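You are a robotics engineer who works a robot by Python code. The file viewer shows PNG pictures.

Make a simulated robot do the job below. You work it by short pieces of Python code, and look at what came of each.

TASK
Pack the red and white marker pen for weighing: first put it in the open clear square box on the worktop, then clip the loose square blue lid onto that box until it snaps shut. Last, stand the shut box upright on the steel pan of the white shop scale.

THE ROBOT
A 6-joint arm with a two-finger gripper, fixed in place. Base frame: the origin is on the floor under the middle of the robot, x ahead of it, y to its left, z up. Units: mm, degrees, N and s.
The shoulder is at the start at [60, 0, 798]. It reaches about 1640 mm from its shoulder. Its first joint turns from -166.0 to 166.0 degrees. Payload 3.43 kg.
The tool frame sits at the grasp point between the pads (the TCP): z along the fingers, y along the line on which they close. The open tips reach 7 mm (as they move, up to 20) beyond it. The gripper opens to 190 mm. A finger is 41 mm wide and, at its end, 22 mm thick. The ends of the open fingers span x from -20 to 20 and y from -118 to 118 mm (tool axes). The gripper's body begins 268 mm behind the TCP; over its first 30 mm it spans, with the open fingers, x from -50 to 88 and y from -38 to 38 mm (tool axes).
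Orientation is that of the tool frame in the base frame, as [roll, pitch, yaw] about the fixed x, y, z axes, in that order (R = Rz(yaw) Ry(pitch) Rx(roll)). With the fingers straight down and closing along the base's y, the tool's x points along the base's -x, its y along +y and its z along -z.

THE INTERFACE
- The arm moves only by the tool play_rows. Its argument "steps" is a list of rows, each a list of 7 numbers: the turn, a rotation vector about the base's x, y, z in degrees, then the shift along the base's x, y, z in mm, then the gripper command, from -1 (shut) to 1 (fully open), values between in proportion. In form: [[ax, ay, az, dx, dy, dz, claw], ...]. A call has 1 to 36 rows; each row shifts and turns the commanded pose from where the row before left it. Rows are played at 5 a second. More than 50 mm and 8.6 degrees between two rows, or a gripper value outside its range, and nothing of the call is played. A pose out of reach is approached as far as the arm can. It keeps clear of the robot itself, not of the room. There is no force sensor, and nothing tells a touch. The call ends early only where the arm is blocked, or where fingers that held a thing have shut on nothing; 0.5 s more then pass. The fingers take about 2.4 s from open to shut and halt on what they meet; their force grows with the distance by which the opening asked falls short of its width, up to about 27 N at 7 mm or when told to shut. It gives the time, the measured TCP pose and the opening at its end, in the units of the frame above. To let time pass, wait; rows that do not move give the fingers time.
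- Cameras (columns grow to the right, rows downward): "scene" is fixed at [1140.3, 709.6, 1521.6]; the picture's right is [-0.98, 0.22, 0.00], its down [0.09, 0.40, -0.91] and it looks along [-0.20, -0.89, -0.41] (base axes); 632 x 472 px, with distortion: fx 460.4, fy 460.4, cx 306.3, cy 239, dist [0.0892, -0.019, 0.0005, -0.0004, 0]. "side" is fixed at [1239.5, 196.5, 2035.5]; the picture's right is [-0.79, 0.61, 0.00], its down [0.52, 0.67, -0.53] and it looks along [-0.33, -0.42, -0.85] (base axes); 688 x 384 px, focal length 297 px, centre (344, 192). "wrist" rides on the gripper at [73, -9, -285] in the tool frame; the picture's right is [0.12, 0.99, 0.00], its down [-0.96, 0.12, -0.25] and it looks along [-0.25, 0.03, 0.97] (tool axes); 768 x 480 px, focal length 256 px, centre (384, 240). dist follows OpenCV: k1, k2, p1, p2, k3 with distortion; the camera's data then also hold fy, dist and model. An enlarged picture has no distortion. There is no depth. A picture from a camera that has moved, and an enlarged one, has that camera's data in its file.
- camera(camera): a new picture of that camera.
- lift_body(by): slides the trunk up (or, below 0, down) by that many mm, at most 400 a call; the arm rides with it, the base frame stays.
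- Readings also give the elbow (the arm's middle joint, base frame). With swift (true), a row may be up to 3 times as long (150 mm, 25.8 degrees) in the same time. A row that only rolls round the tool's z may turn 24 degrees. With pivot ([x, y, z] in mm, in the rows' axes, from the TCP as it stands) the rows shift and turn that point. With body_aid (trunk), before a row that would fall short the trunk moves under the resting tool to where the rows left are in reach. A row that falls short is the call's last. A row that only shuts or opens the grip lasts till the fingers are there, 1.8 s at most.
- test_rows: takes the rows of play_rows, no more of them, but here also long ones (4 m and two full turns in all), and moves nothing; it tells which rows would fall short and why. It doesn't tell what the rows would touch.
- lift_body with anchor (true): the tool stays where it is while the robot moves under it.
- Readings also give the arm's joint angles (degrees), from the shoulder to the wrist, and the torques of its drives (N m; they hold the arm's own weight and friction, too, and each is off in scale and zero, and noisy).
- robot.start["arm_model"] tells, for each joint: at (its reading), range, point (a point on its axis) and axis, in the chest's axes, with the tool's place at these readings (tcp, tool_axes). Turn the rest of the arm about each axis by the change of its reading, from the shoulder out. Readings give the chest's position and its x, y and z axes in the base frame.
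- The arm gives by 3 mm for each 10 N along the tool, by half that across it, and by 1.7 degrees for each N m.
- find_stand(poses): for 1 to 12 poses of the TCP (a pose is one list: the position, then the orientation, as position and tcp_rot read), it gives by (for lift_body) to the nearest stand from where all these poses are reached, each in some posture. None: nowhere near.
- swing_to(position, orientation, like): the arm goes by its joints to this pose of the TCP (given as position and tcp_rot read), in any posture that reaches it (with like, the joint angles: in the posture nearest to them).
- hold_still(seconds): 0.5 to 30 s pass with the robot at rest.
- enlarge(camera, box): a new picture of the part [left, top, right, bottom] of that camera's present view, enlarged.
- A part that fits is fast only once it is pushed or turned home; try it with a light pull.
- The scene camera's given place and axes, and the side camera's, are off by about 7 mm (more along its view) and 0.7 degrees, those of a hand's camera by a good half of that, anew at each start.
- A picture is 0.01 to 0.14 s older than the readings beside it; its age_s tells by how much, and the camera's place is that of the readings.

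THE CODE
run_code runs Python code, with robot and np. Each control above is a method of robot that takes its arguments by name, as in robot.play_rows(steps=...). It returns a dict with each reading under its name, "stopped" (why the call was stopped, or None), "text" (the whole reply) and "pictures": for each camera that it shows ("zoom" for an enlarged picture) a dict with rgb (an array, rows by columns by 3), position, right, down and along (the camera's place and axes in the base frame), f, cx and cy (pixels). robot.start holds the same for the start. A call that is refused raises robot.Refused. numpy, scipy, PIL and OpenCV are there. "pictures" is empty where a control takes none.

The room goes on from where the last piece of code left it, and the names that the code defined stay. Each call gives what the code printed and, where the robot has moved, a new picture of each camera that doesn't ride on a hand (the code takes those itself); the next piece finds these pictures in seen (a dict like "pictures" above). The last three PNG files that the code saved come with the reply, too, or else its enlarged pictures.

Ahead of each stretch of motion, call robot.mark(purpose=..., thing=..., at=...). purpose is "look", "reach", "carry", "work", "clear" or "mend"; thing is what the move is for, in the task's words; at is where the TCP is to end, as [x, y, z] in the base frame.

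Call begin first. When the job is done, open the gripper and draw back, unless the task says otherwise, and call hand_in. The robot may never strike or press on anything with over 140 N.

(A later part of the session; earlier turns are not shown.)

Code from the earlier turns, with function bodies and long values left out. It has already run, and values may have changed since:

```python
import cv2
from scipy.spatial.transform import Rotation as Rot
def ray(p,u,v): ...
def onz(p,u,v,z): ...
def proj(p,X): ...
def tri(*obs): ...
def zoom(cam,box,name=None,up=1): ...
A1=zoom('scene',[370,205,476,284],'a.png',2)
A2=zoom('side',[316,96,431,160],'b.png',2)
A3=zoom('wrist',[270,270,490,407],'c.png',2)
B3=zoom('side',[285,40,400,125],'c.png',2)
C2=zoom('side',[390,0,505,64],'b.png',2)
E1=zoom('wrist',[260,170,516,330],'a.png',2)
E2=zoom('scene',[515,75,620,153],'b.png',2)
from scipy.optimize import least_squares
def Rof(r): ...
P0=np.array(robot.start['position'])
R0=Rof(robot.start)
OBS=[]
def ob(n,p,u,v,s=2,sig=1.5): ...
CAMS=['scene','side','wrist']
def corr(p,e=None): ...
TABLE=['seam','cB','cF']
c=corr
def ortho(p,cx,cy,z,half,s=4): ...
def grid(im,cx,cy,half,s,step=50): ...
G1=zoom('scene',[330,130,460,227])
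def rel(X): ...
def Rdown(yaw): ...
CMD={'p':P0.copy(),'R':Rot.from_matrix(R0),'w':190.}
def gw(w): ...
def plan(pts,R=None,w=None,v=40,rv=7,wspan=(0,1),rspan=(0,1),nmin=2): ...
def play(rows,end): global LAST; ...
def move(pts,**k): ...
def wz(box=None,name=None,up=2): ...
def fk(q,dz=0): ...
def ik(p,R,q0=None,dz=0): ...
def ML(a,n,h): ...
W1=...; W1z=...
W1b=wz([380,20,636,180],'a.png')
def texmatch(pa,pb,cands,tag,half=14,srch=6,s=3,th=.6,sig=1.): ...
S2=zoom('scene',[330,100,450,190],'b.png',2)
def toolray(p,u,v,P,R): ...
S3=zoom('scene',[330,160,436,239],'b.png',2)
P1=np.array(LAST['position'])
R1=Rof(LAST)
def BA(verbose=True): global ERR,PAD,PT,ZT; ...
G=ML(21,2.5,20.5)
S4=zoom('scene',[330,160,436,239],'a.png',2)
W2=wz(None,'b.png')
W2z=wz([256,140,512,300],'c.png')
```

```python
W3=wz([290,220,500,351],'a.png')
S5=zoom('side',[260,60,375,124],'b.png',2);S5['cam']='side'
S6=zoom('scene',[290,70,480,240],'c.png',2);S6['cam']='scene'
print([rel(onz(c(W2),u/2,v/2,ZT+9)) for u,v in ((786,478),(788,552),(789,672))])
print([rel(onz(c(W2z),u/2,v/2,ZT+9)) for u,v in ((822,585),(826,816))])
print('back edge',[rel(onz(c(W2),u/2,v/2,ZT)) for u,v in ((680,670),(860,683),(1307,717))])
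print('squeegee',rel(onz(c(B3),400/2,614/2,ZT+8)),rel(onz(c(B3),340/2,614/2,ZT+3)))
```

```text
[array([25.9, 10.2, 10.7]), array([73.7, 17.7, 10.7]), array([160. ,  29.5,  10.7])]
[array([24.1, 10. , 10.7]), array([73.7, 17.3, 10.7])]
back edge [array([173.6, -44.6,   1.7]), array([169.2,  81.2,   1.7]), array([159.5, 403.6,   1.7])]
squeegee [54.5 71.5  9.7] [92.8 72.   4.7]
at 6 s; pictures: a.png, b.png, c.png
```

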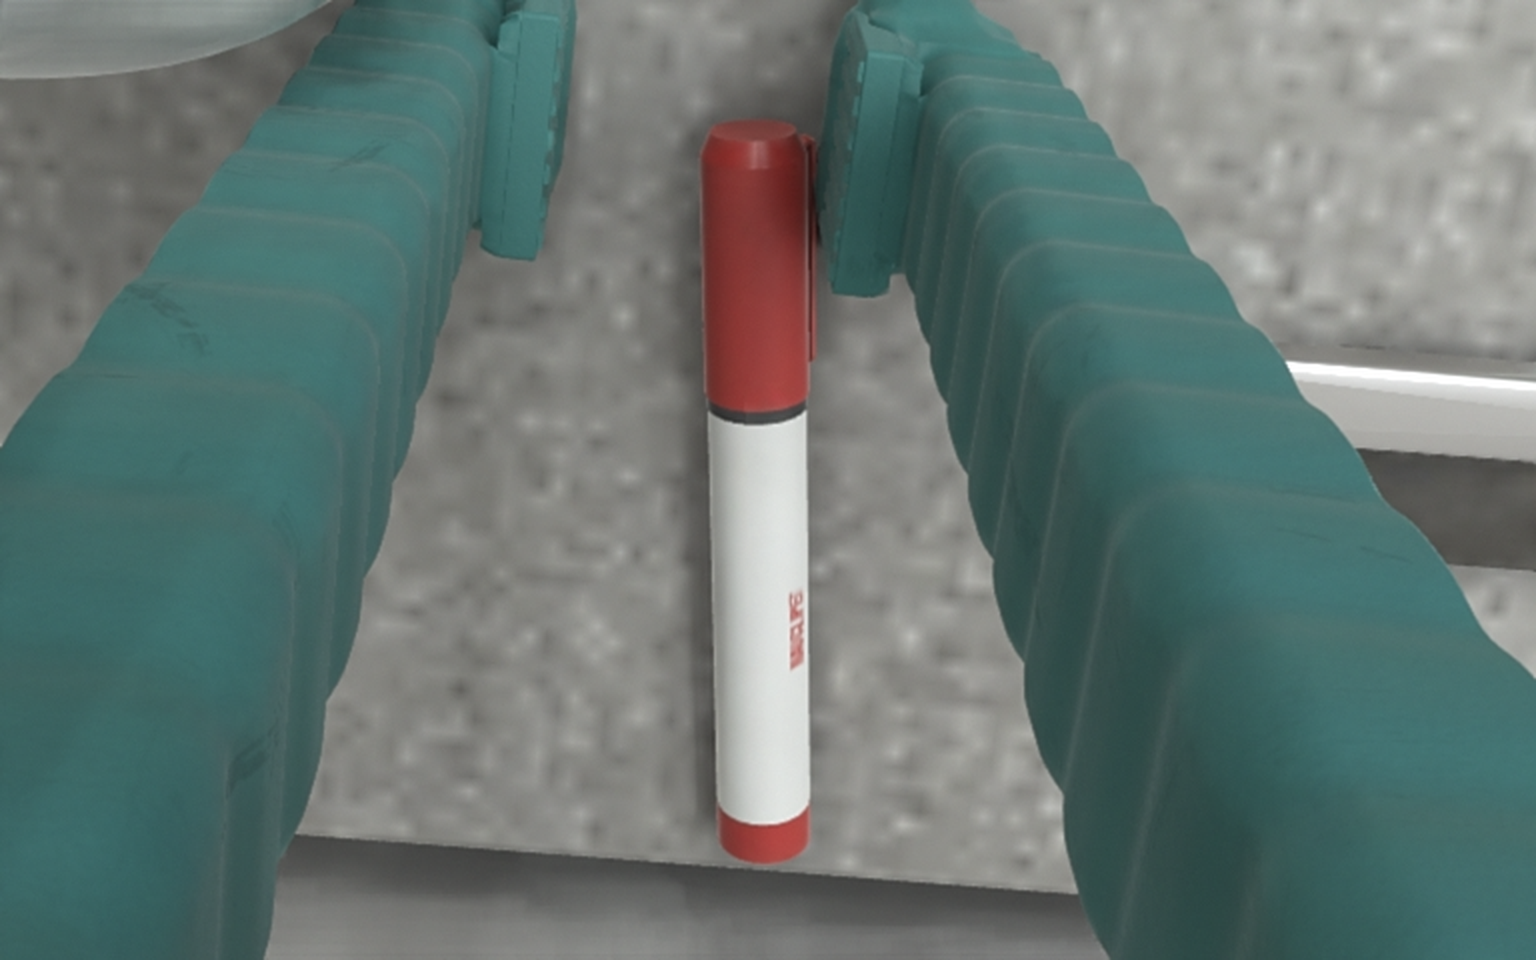

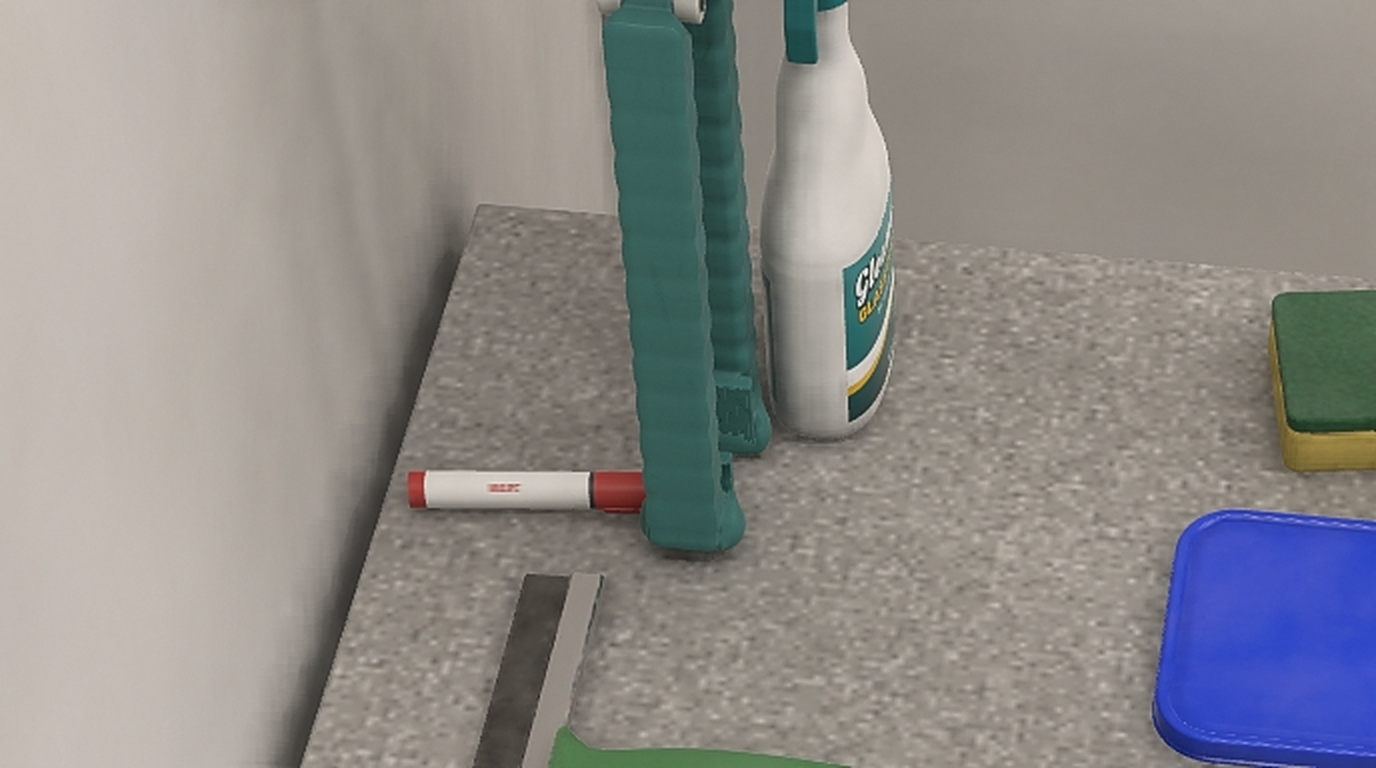

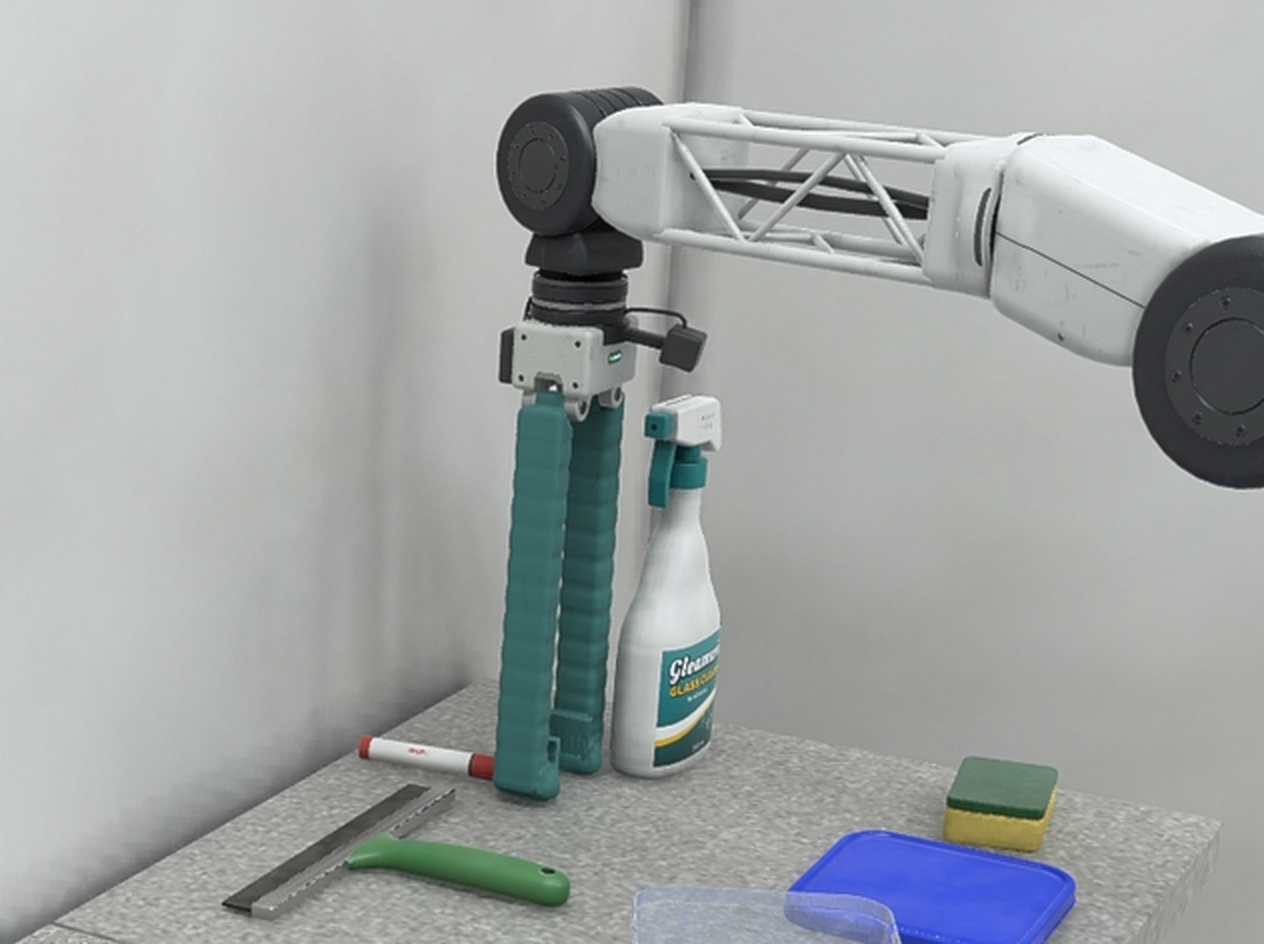

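```python
W2b=wz([430,20,686,180])
def Rt(yaw,tilt): return Rdown(yaw)*Rot.from_euler('y',-tilt,degrees=True)   # tilt>0: fingers point toward tool -x (away from the camera side)
yawM2=133.4+8.1
R=Rt(yawM2,8);print(R.apply([0,0,1]))
G=ML(89,19.6,21.0)
print(ik(G,R),ik(G+[0,0,40],R))
rows,P,end=plan([ML(24,10,48),ML(86,19.2,52),G],R=R,w=36,wspan=(.2,.6),rspan=(.05,.8),v=22)
t=robot.test_rows(steps=rows)['text'];print(t)
if 'every row' in t:
    robot.mark(purpose='mend',thing='red and white marker pen',at=[float(x) for x in G])
    play(rows,end)
    S4=zoom('scene',[310,160,416,239],'a.png',2);S4['cam']='scene'
    W4=wz(None);W4z=wz([256,160,512,320],'c.png')
```

```text
[ 0.108918   -0.08663729 -0.99026807]
(array([ 63.4,  46.3,  -0. ,  43.6,   3.4,  82.8, -25.1]), 0.0) (array([ 63.4,  47.2,  -0. ,  37.3,   3.4,  88.2, -24.8]), 0.0)
every row is in reach
6 rows; stopped None t 7.4 pos [576.4, -982.4, 892.0] cmd [ 578.1 -981.7  890.4] rot [-179.9, 7.6, 141.5] cmd [180.    8.  141.5] w 35.6 
 q [63.4, 46.7, 0.0, 42.6, 3.2, 83.7, -25.0] tq [-4.29, -57.46, 0.59, -20.01, 1.07, 0.11, 0.39]
at 7 s; pictures: scene, side, a.png, c.png
```

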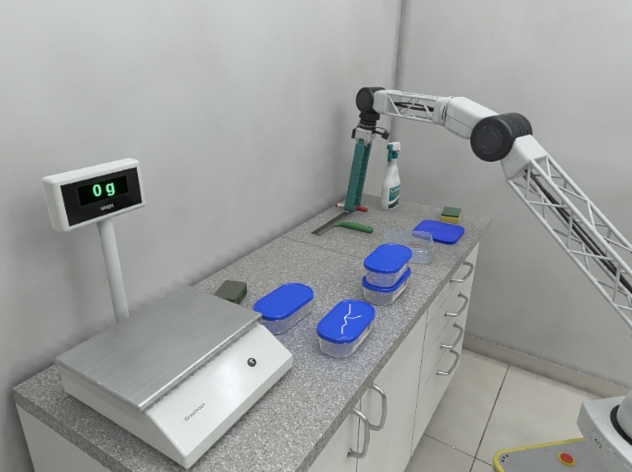

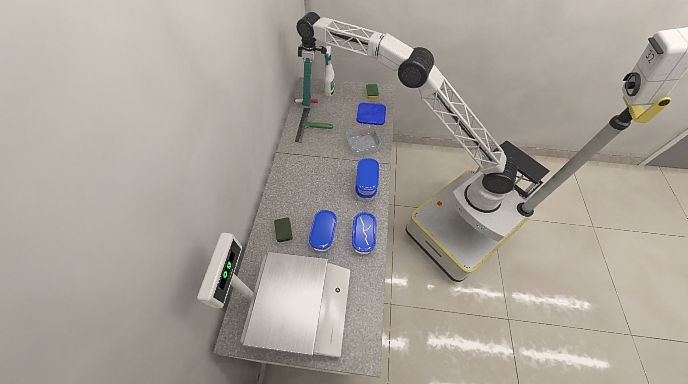

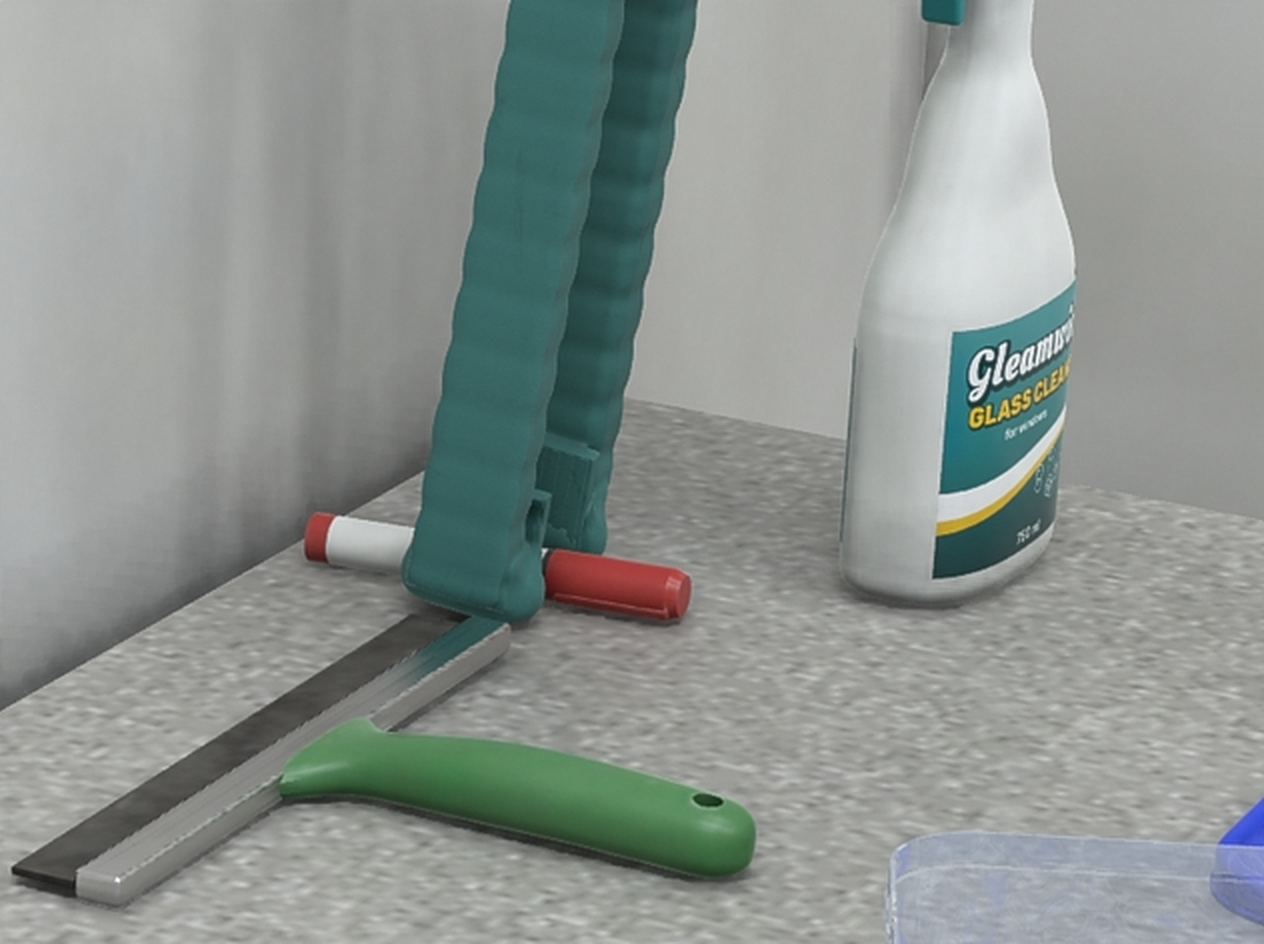

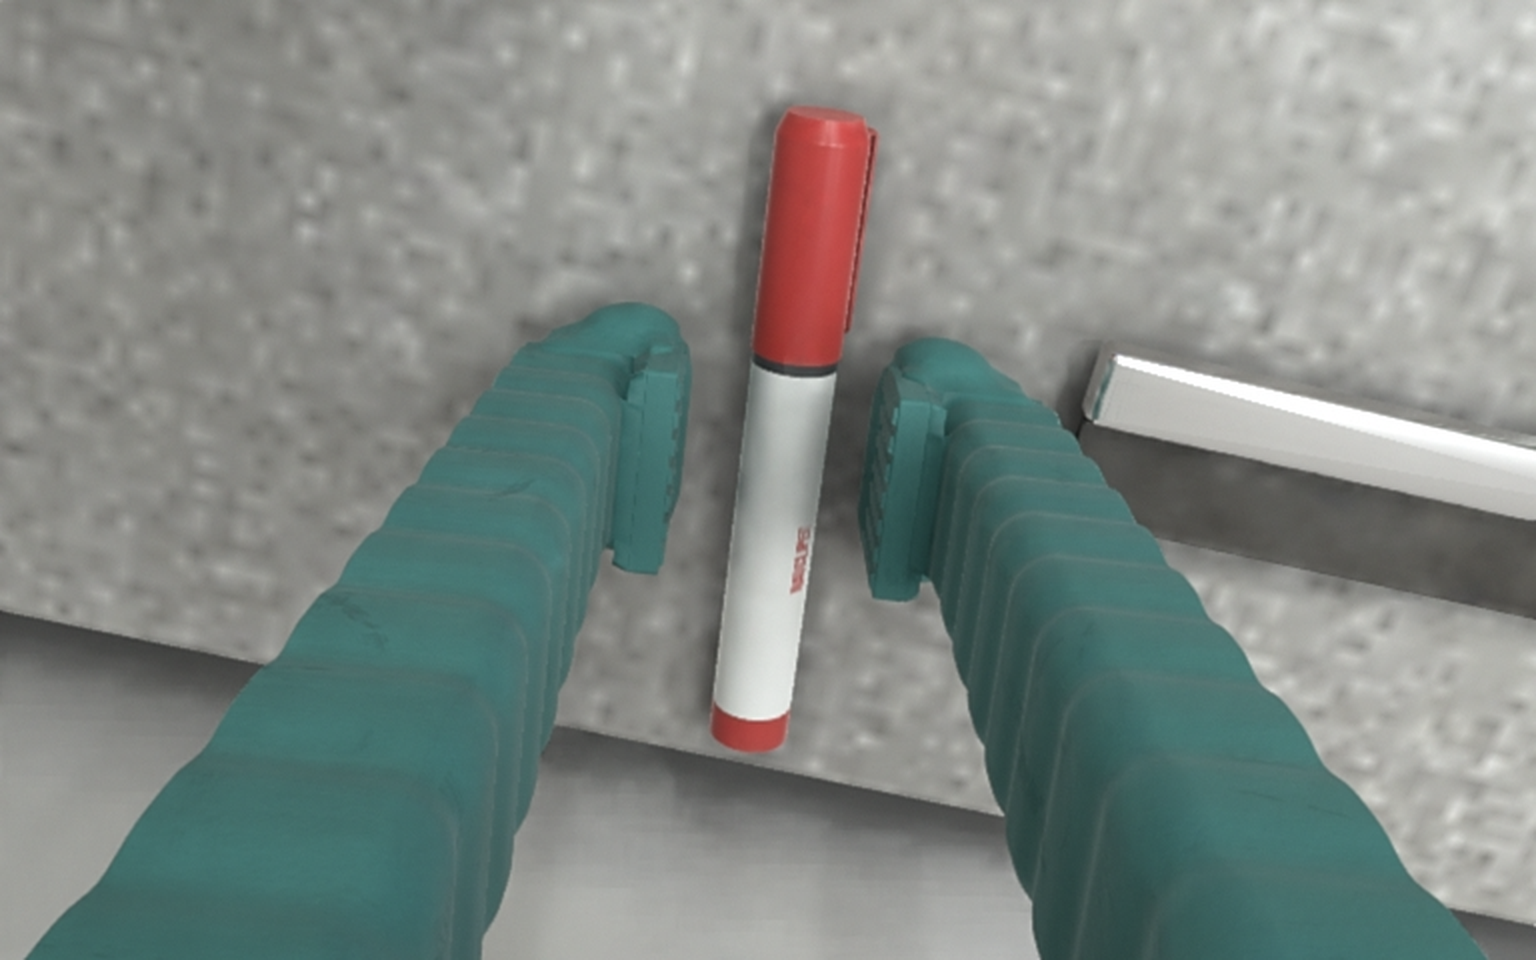

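```python
robot.mark(purpose='reach',thing='red and white marker pen',at=[float(x) for x in CMD['p']+[0,0,2]])
rows=[[0,0,0,0,0,2.2,gw(24)],[0,0,0,0,0,0,-1]]
play(rows,dict(p=CMD['p']+[0,0,2.2],w=0))
S4=zoom('scene',[310,160,416,239],'a.png',2);S4['cam']='scene'
W5z=wz([256,160,512,320],'c.png')
```

```text
2 rows; stopped None t 8.5 pos [578.2, -981.7, 892.0] cmd [ 578.1 -981.7  892.6] rot [179.9, 8.0, 141.5] cmd [180.    8.  141.5] w 16.1 
 q [63.5, 46.6, 0.0, 42.7, 3.4, 83.6, -25.1] tq [-1.45, -61.87, 0.55, -21.15, 0.34, -0.5, 0.35]
at 9 s; pictures: scene, side, a.png, c.png
```

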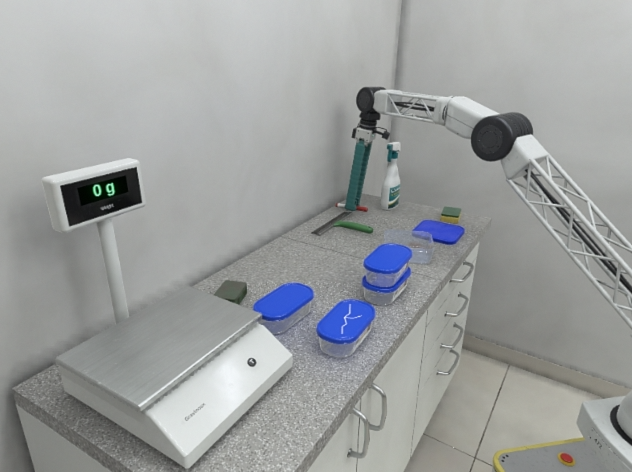

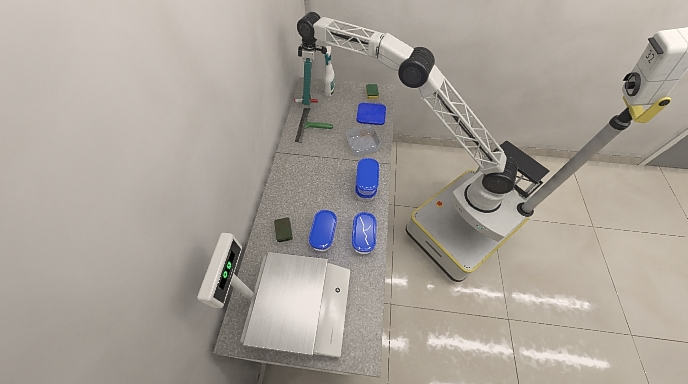

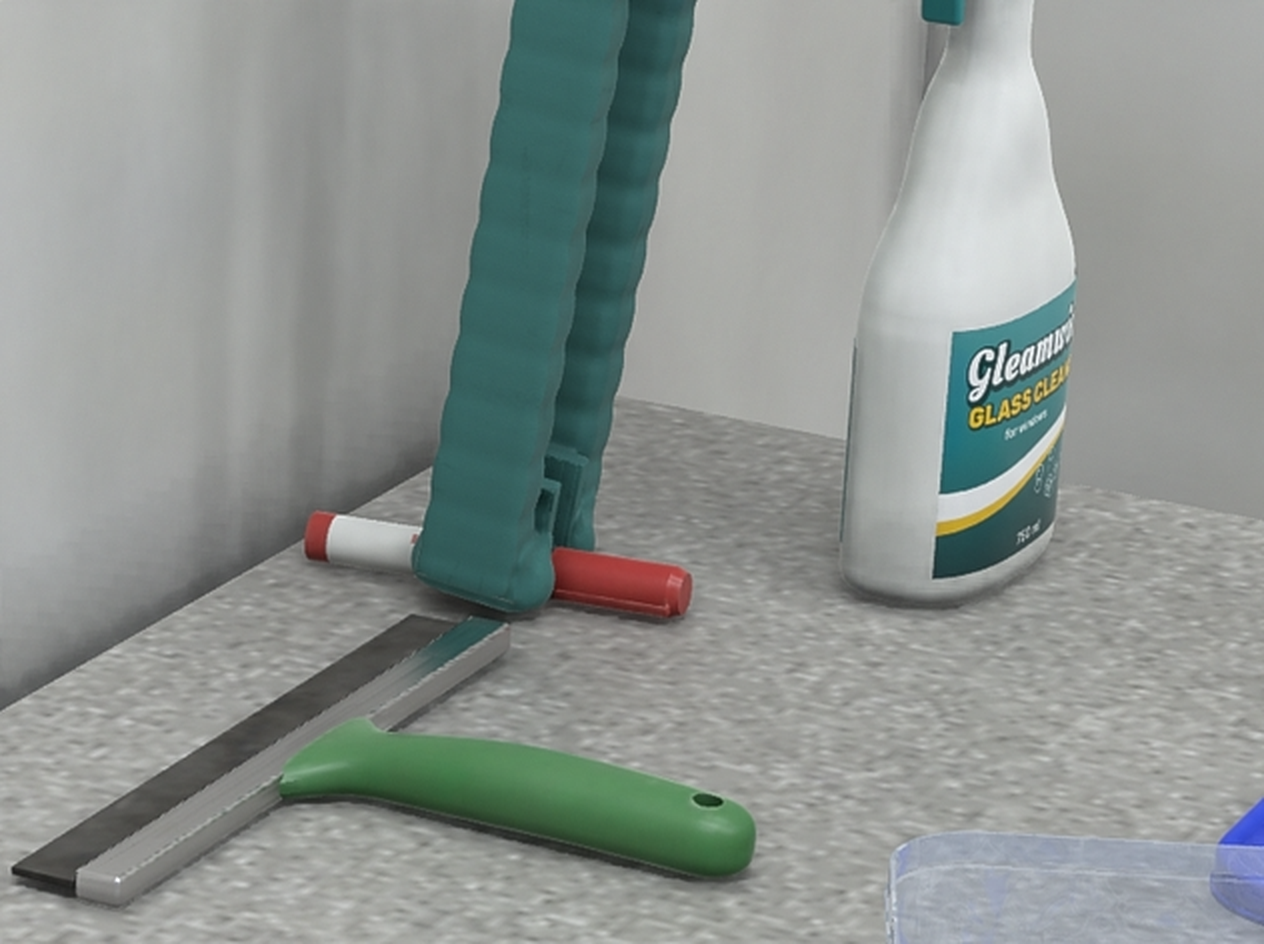

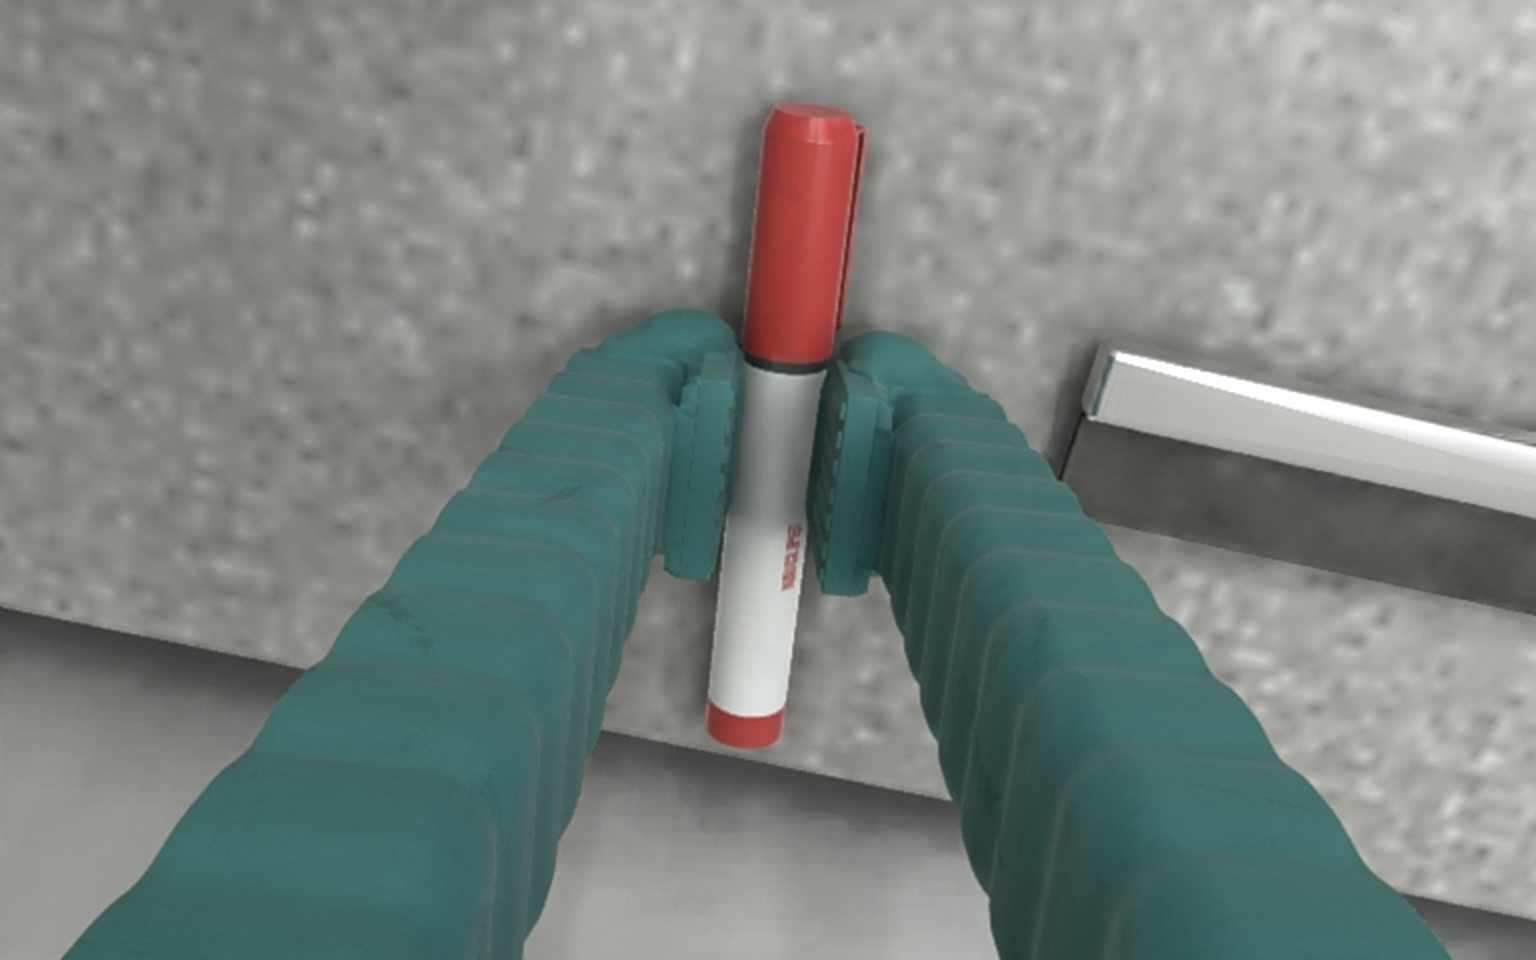

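```python
BX=np.array([531,-541.])
R=Rt(116,8);ex=np.array([np.cos(np.radians(116)),np.sin(np.radians(116))])
H=np.r_[BX+3*ex,985]
rows,P,end=plan([ML(85,28,110),np.r_[H[:2]+[5,-70],1020],H],R=R,rspan=(.15,.9),v=42)
for r_ in rows: r_[6]=-1
print([tuple(rel(p)) for p in P[:7]])
t=robot.test_rows(steps=rows)['text'];print(t)
if 'every row' in t:
    robot.mark(purpose='carry',thing='red and white marker pen',at=[float(H[0]),float(H[1]),896.])
    play(rows,end)
    W6=wz(None,'a.png');W6z=wz([256,140,512,300],'b.png')
    S7=zoom('scene',[370,195,476,274],'c.png',2);S7['cam']='scene'
```

```text
[(np.float64(89.0), np.float64(19.6), np.float64(24.9)), (np.float64(88.5), np.float64(20.4), np.float64(31.3)), (np.float64(84.7), np.float64(24.2), np.float64(49.0)), (np.float64(72.4), np.float64(34.6), np.float64(72.6)), (np.float64(50.0), np.float64(52.1), np.float64(94.3)), (np.float64(21.4), np.float64(73.7), np.float64(110.2)), (np.float64(-9.0), np.float64(96.2), np.float64(121.0))]
every row is in reach
16 rows; stopped None t 12.1 pos [529.9, -538.1, 985.8] cmd [ 529.7 -538.3  985. ] rot [179.7, 7.9, 116.2] cmd [180.   8. 116.] w 16.1 
 q [47.8, 8.6, 0.0, 97.2, -2.1, 66.5, 16.8] tq [-0.8, -25.76, 0.0, -20.94, 0.11, -0.48, 0.32]
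at 12 s; pictures: scene, side, a.png, b.png, c.png
```

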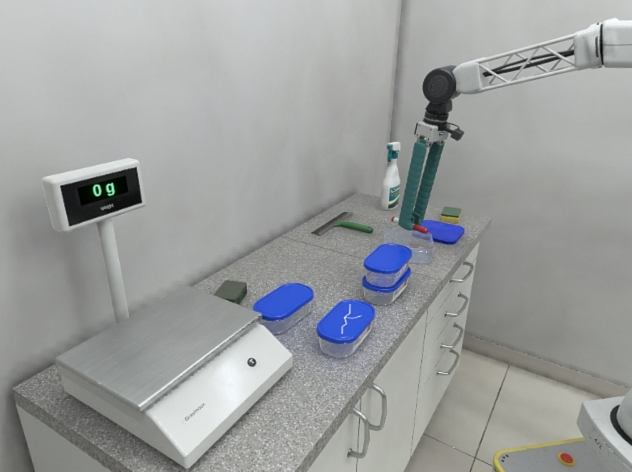

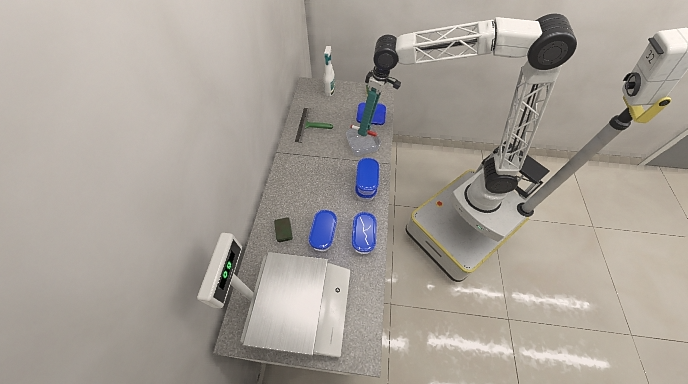

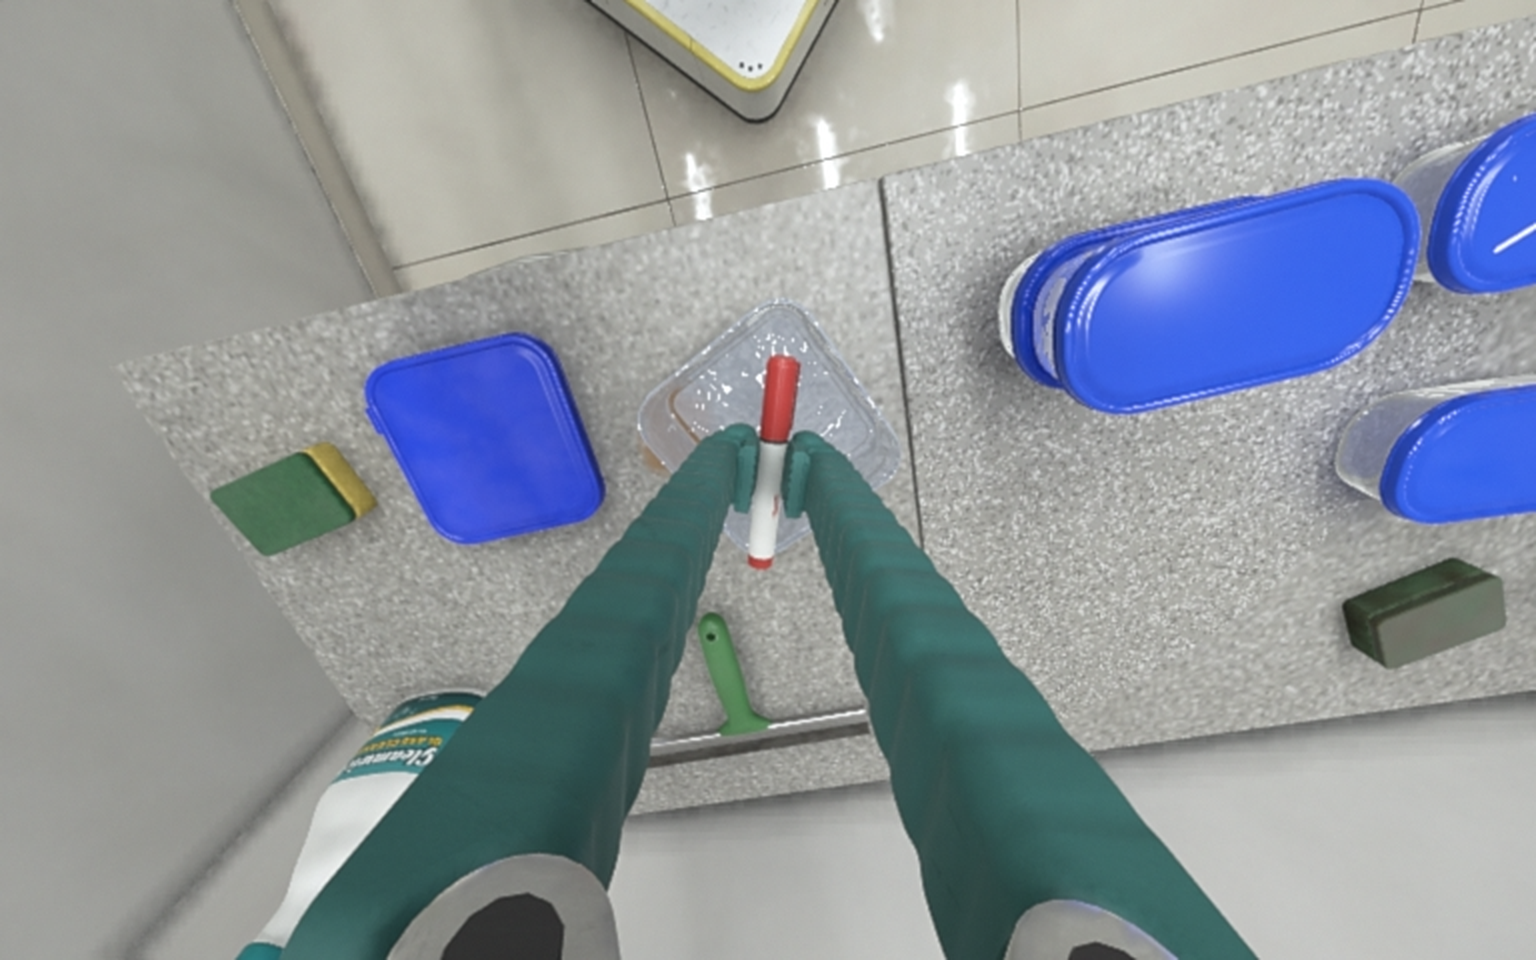

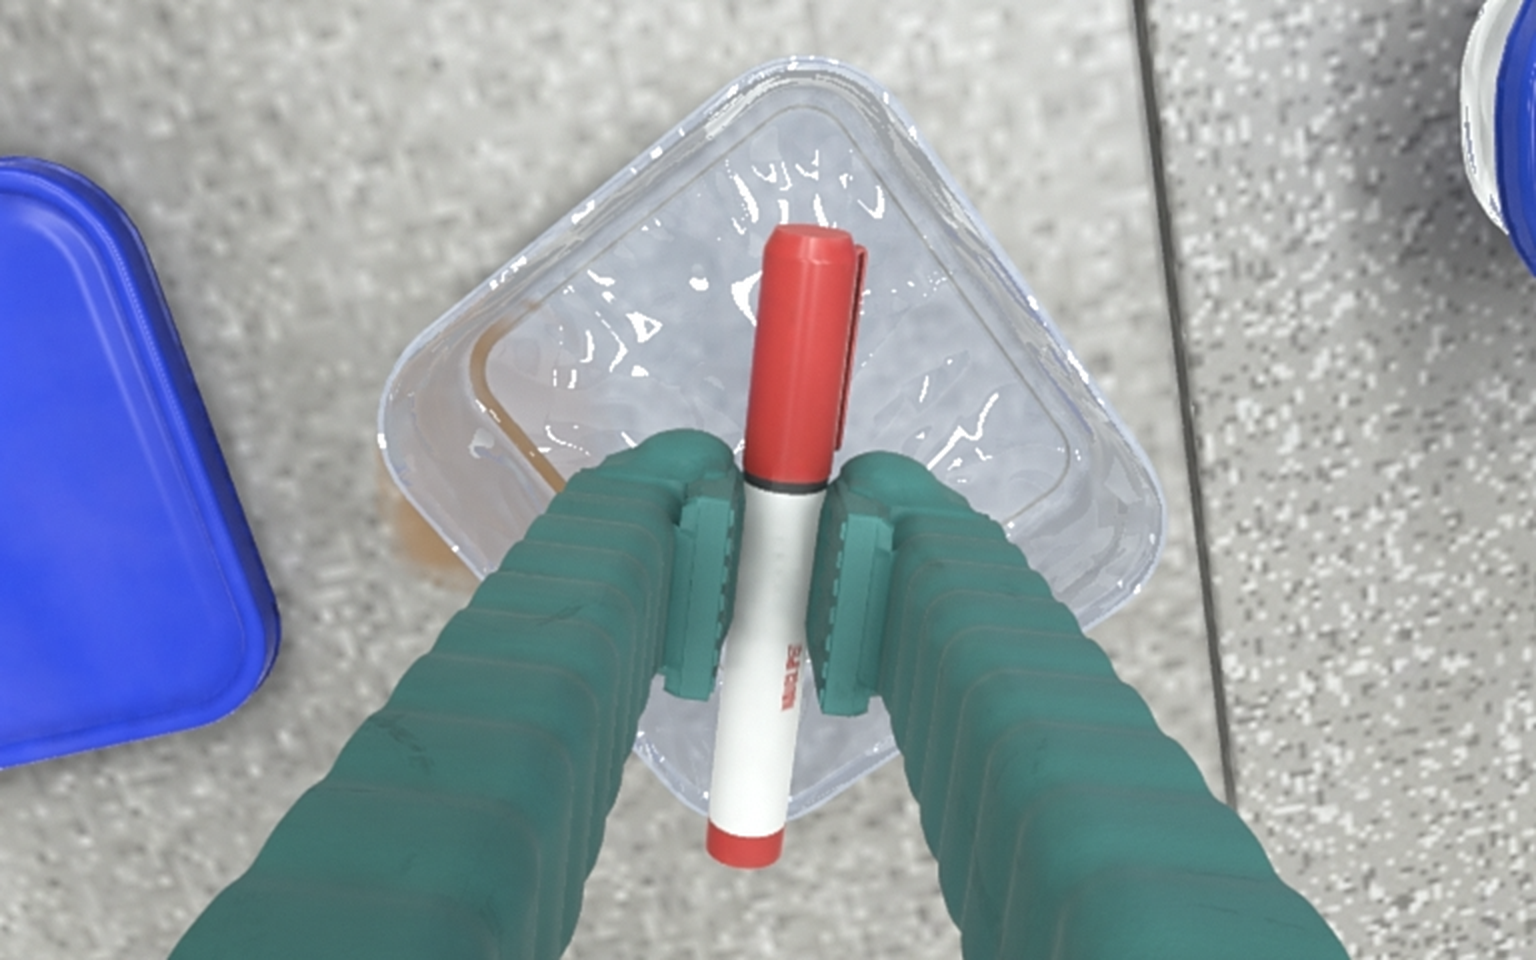

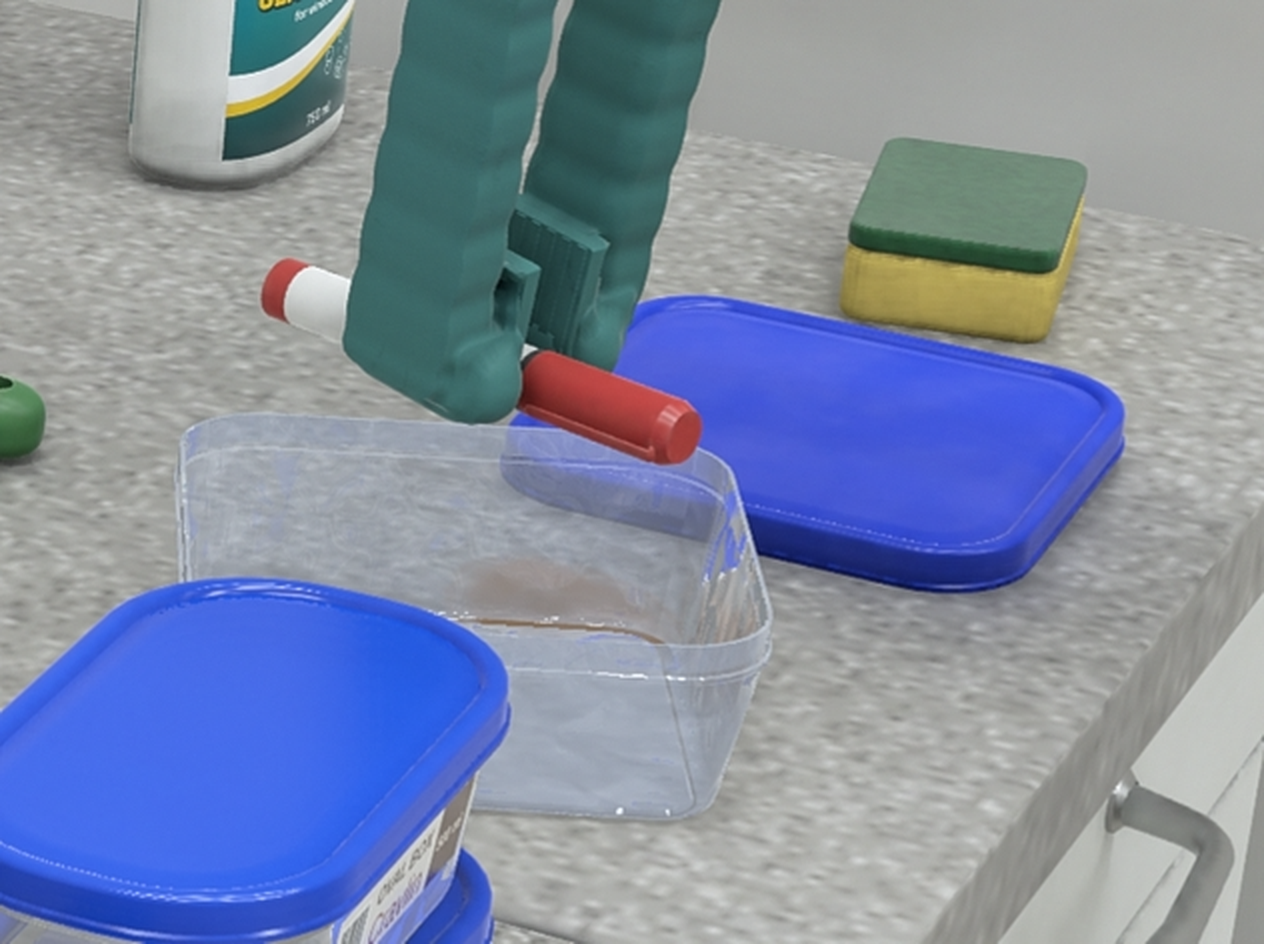

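```python
W6l=wz([120,140,376,300],'a.png')
ob('hole',W6,711,636,2,.8);ob('seam',W6,882,179,2,.8);ob('cF',W6,116,366,2,1);ob('k1',W6,1495,250,2,.8);ob('dot',W6,751,68,2,.7);ob('fl',W6,668,201,2,.7)
print(texmatch(A3,W6l,[(410,-560),(400,-510),(440,-470),(460,-720),(290,-800),(210,-700),(400,-780),(470,-660)],'tb'))
print(texmatch(A3,W6z,[(430,-500),(490,-420),(410,-570),(470,-650),(450,-460)],'tc'))
print(texmatch(W1b,W6l,[(460,-720),(400,-780),(430,-750),(470,-660)],'td'))
BA()
def sdbox(xy,cx,cy,yaw,hx,hy,r):
    a=np.radians(yaw);d=(xy-[cx,cy])@np.array([[np.cos(a),-np.sin(a)],[np.sin(a),np.cos(a)]]);q=np.abs(d)-[hx-r,hy-r]
    return np.linalg.norm(np.maximum(q,0),axis=1)+np.minimum(q.max(1),0)-r
def back(p,pts,z,s=2): q=c(p);return np.array([onz(q,u/s,v/s,z)[:2] for u,v in pts])
rimW6=[(378,420),(385,385),(410,347),(500,272),(600,196),(700,115),(760,66),(810,55),(860,72),(900,112),(1000,255),(1100,400),(1150,478),(1166,520),(1150,575),(1100,622),(870,773),(820,803),(680,797),(640,757),(470,573),(400,485)]
rimA1=[(182,320),(205,301),(250,294),(400,301),(560,311),(660,318),(710,336),(735,365),(755,440),(765,505),(735,522),(690,527),(600,522),(520,517)]
rimA2=[(360,445),(372,418),(400,403),(500,378),(600,354),(645,350),(685,370),(730,450),(775,540),(765,578),(730,595),(620,622),(520,648),(470,650),(435,622),(395,530)]
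rimA3=[(563,800),(580,835),(680,877),(800,924),(845,922),(875,895),(930,810),(985,720),(985,690),(955,660),(850,612),(745,566),(705,565),(675,590),(620,685)]
def fitrim(sets,x0):
    f=lambda x:np.concatenate([sdbox(back(p,pts,x[5]),x[0],x[1],x[2],x[3],x[3],x[4]) for p,pts in sets])
    s=least_squares(f,x0,loss='soft_l1',f_scale=.5);return s.x.round(2),s.fun.round(1)
print(fitrim([(W6z,rimW6),(A1,rimA1),(A2,rimA2),(A3,rimA3)],[531,-541,-19,73,25,927]))
```

```text
[(410, -560, 0.97, -0.0, 2.3), (470, -660, 0.64, -0.4, 2.7)]
[(410, -570, 0.96, -0.1, 2.4)]
[(470, -660, 0.63, -0.2, 2.8)]
cost 20.05452922371106 n 224
scene [ 0.55 -0.24 -0.66 -0.37  3.56 -2.28] [0.11 0.1  0.09 2.58 3.15 2.68]
side [-0.21  0.37 -0.23  0.25  0.77 -2.65] [0.11 0.1  0.09 2.71 3.15 2.63]
wrist [-0.42  0.13  0.2  -2.3   2.26 -3.34] [0.05 0.08 0.06 0.82 0.61 1.42]
pad [ 18.7  87.9 -33.4] ZT 867.9 1.3 pan [1243.2  -96.2  970.7]
(array([ 530.09, -539.88,  -19.71,   72.15,   23.84,  923.77]), array([-0.3,  1. ,  2.9,  3.2,  2.3,  2.3,  2.8,  2.2,  0.5, -1. , -1.1,
       -1.4, -2.1, -0.1,  1.5,  3. ,  2.9,  2.3, -2.5, -1.9, -1.2, -2.5,
        2.2,  0.1, -1.6, -1.3, -1.9, -0.7,  0.4,  2.7,  2.3,  0.6, -1.1,
       -1.6, -1.5, -1.5,  2.5,  0.5, -1. , -0.5, -0.4, -0.8,  0.4,  1.5,
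        0.8, -0.7, -0.5, -0.9, -0.5,  2.3,  3.7,  3.2, -0.9,  2.2,  2.7,
        2.4,  0.2, -1.9, -1.2, -1.5, -1.7, -0.3,  1.3,  2.1,  1.1, -2.1,
       -1.8]))
at 12 s; pictures: a.png
```

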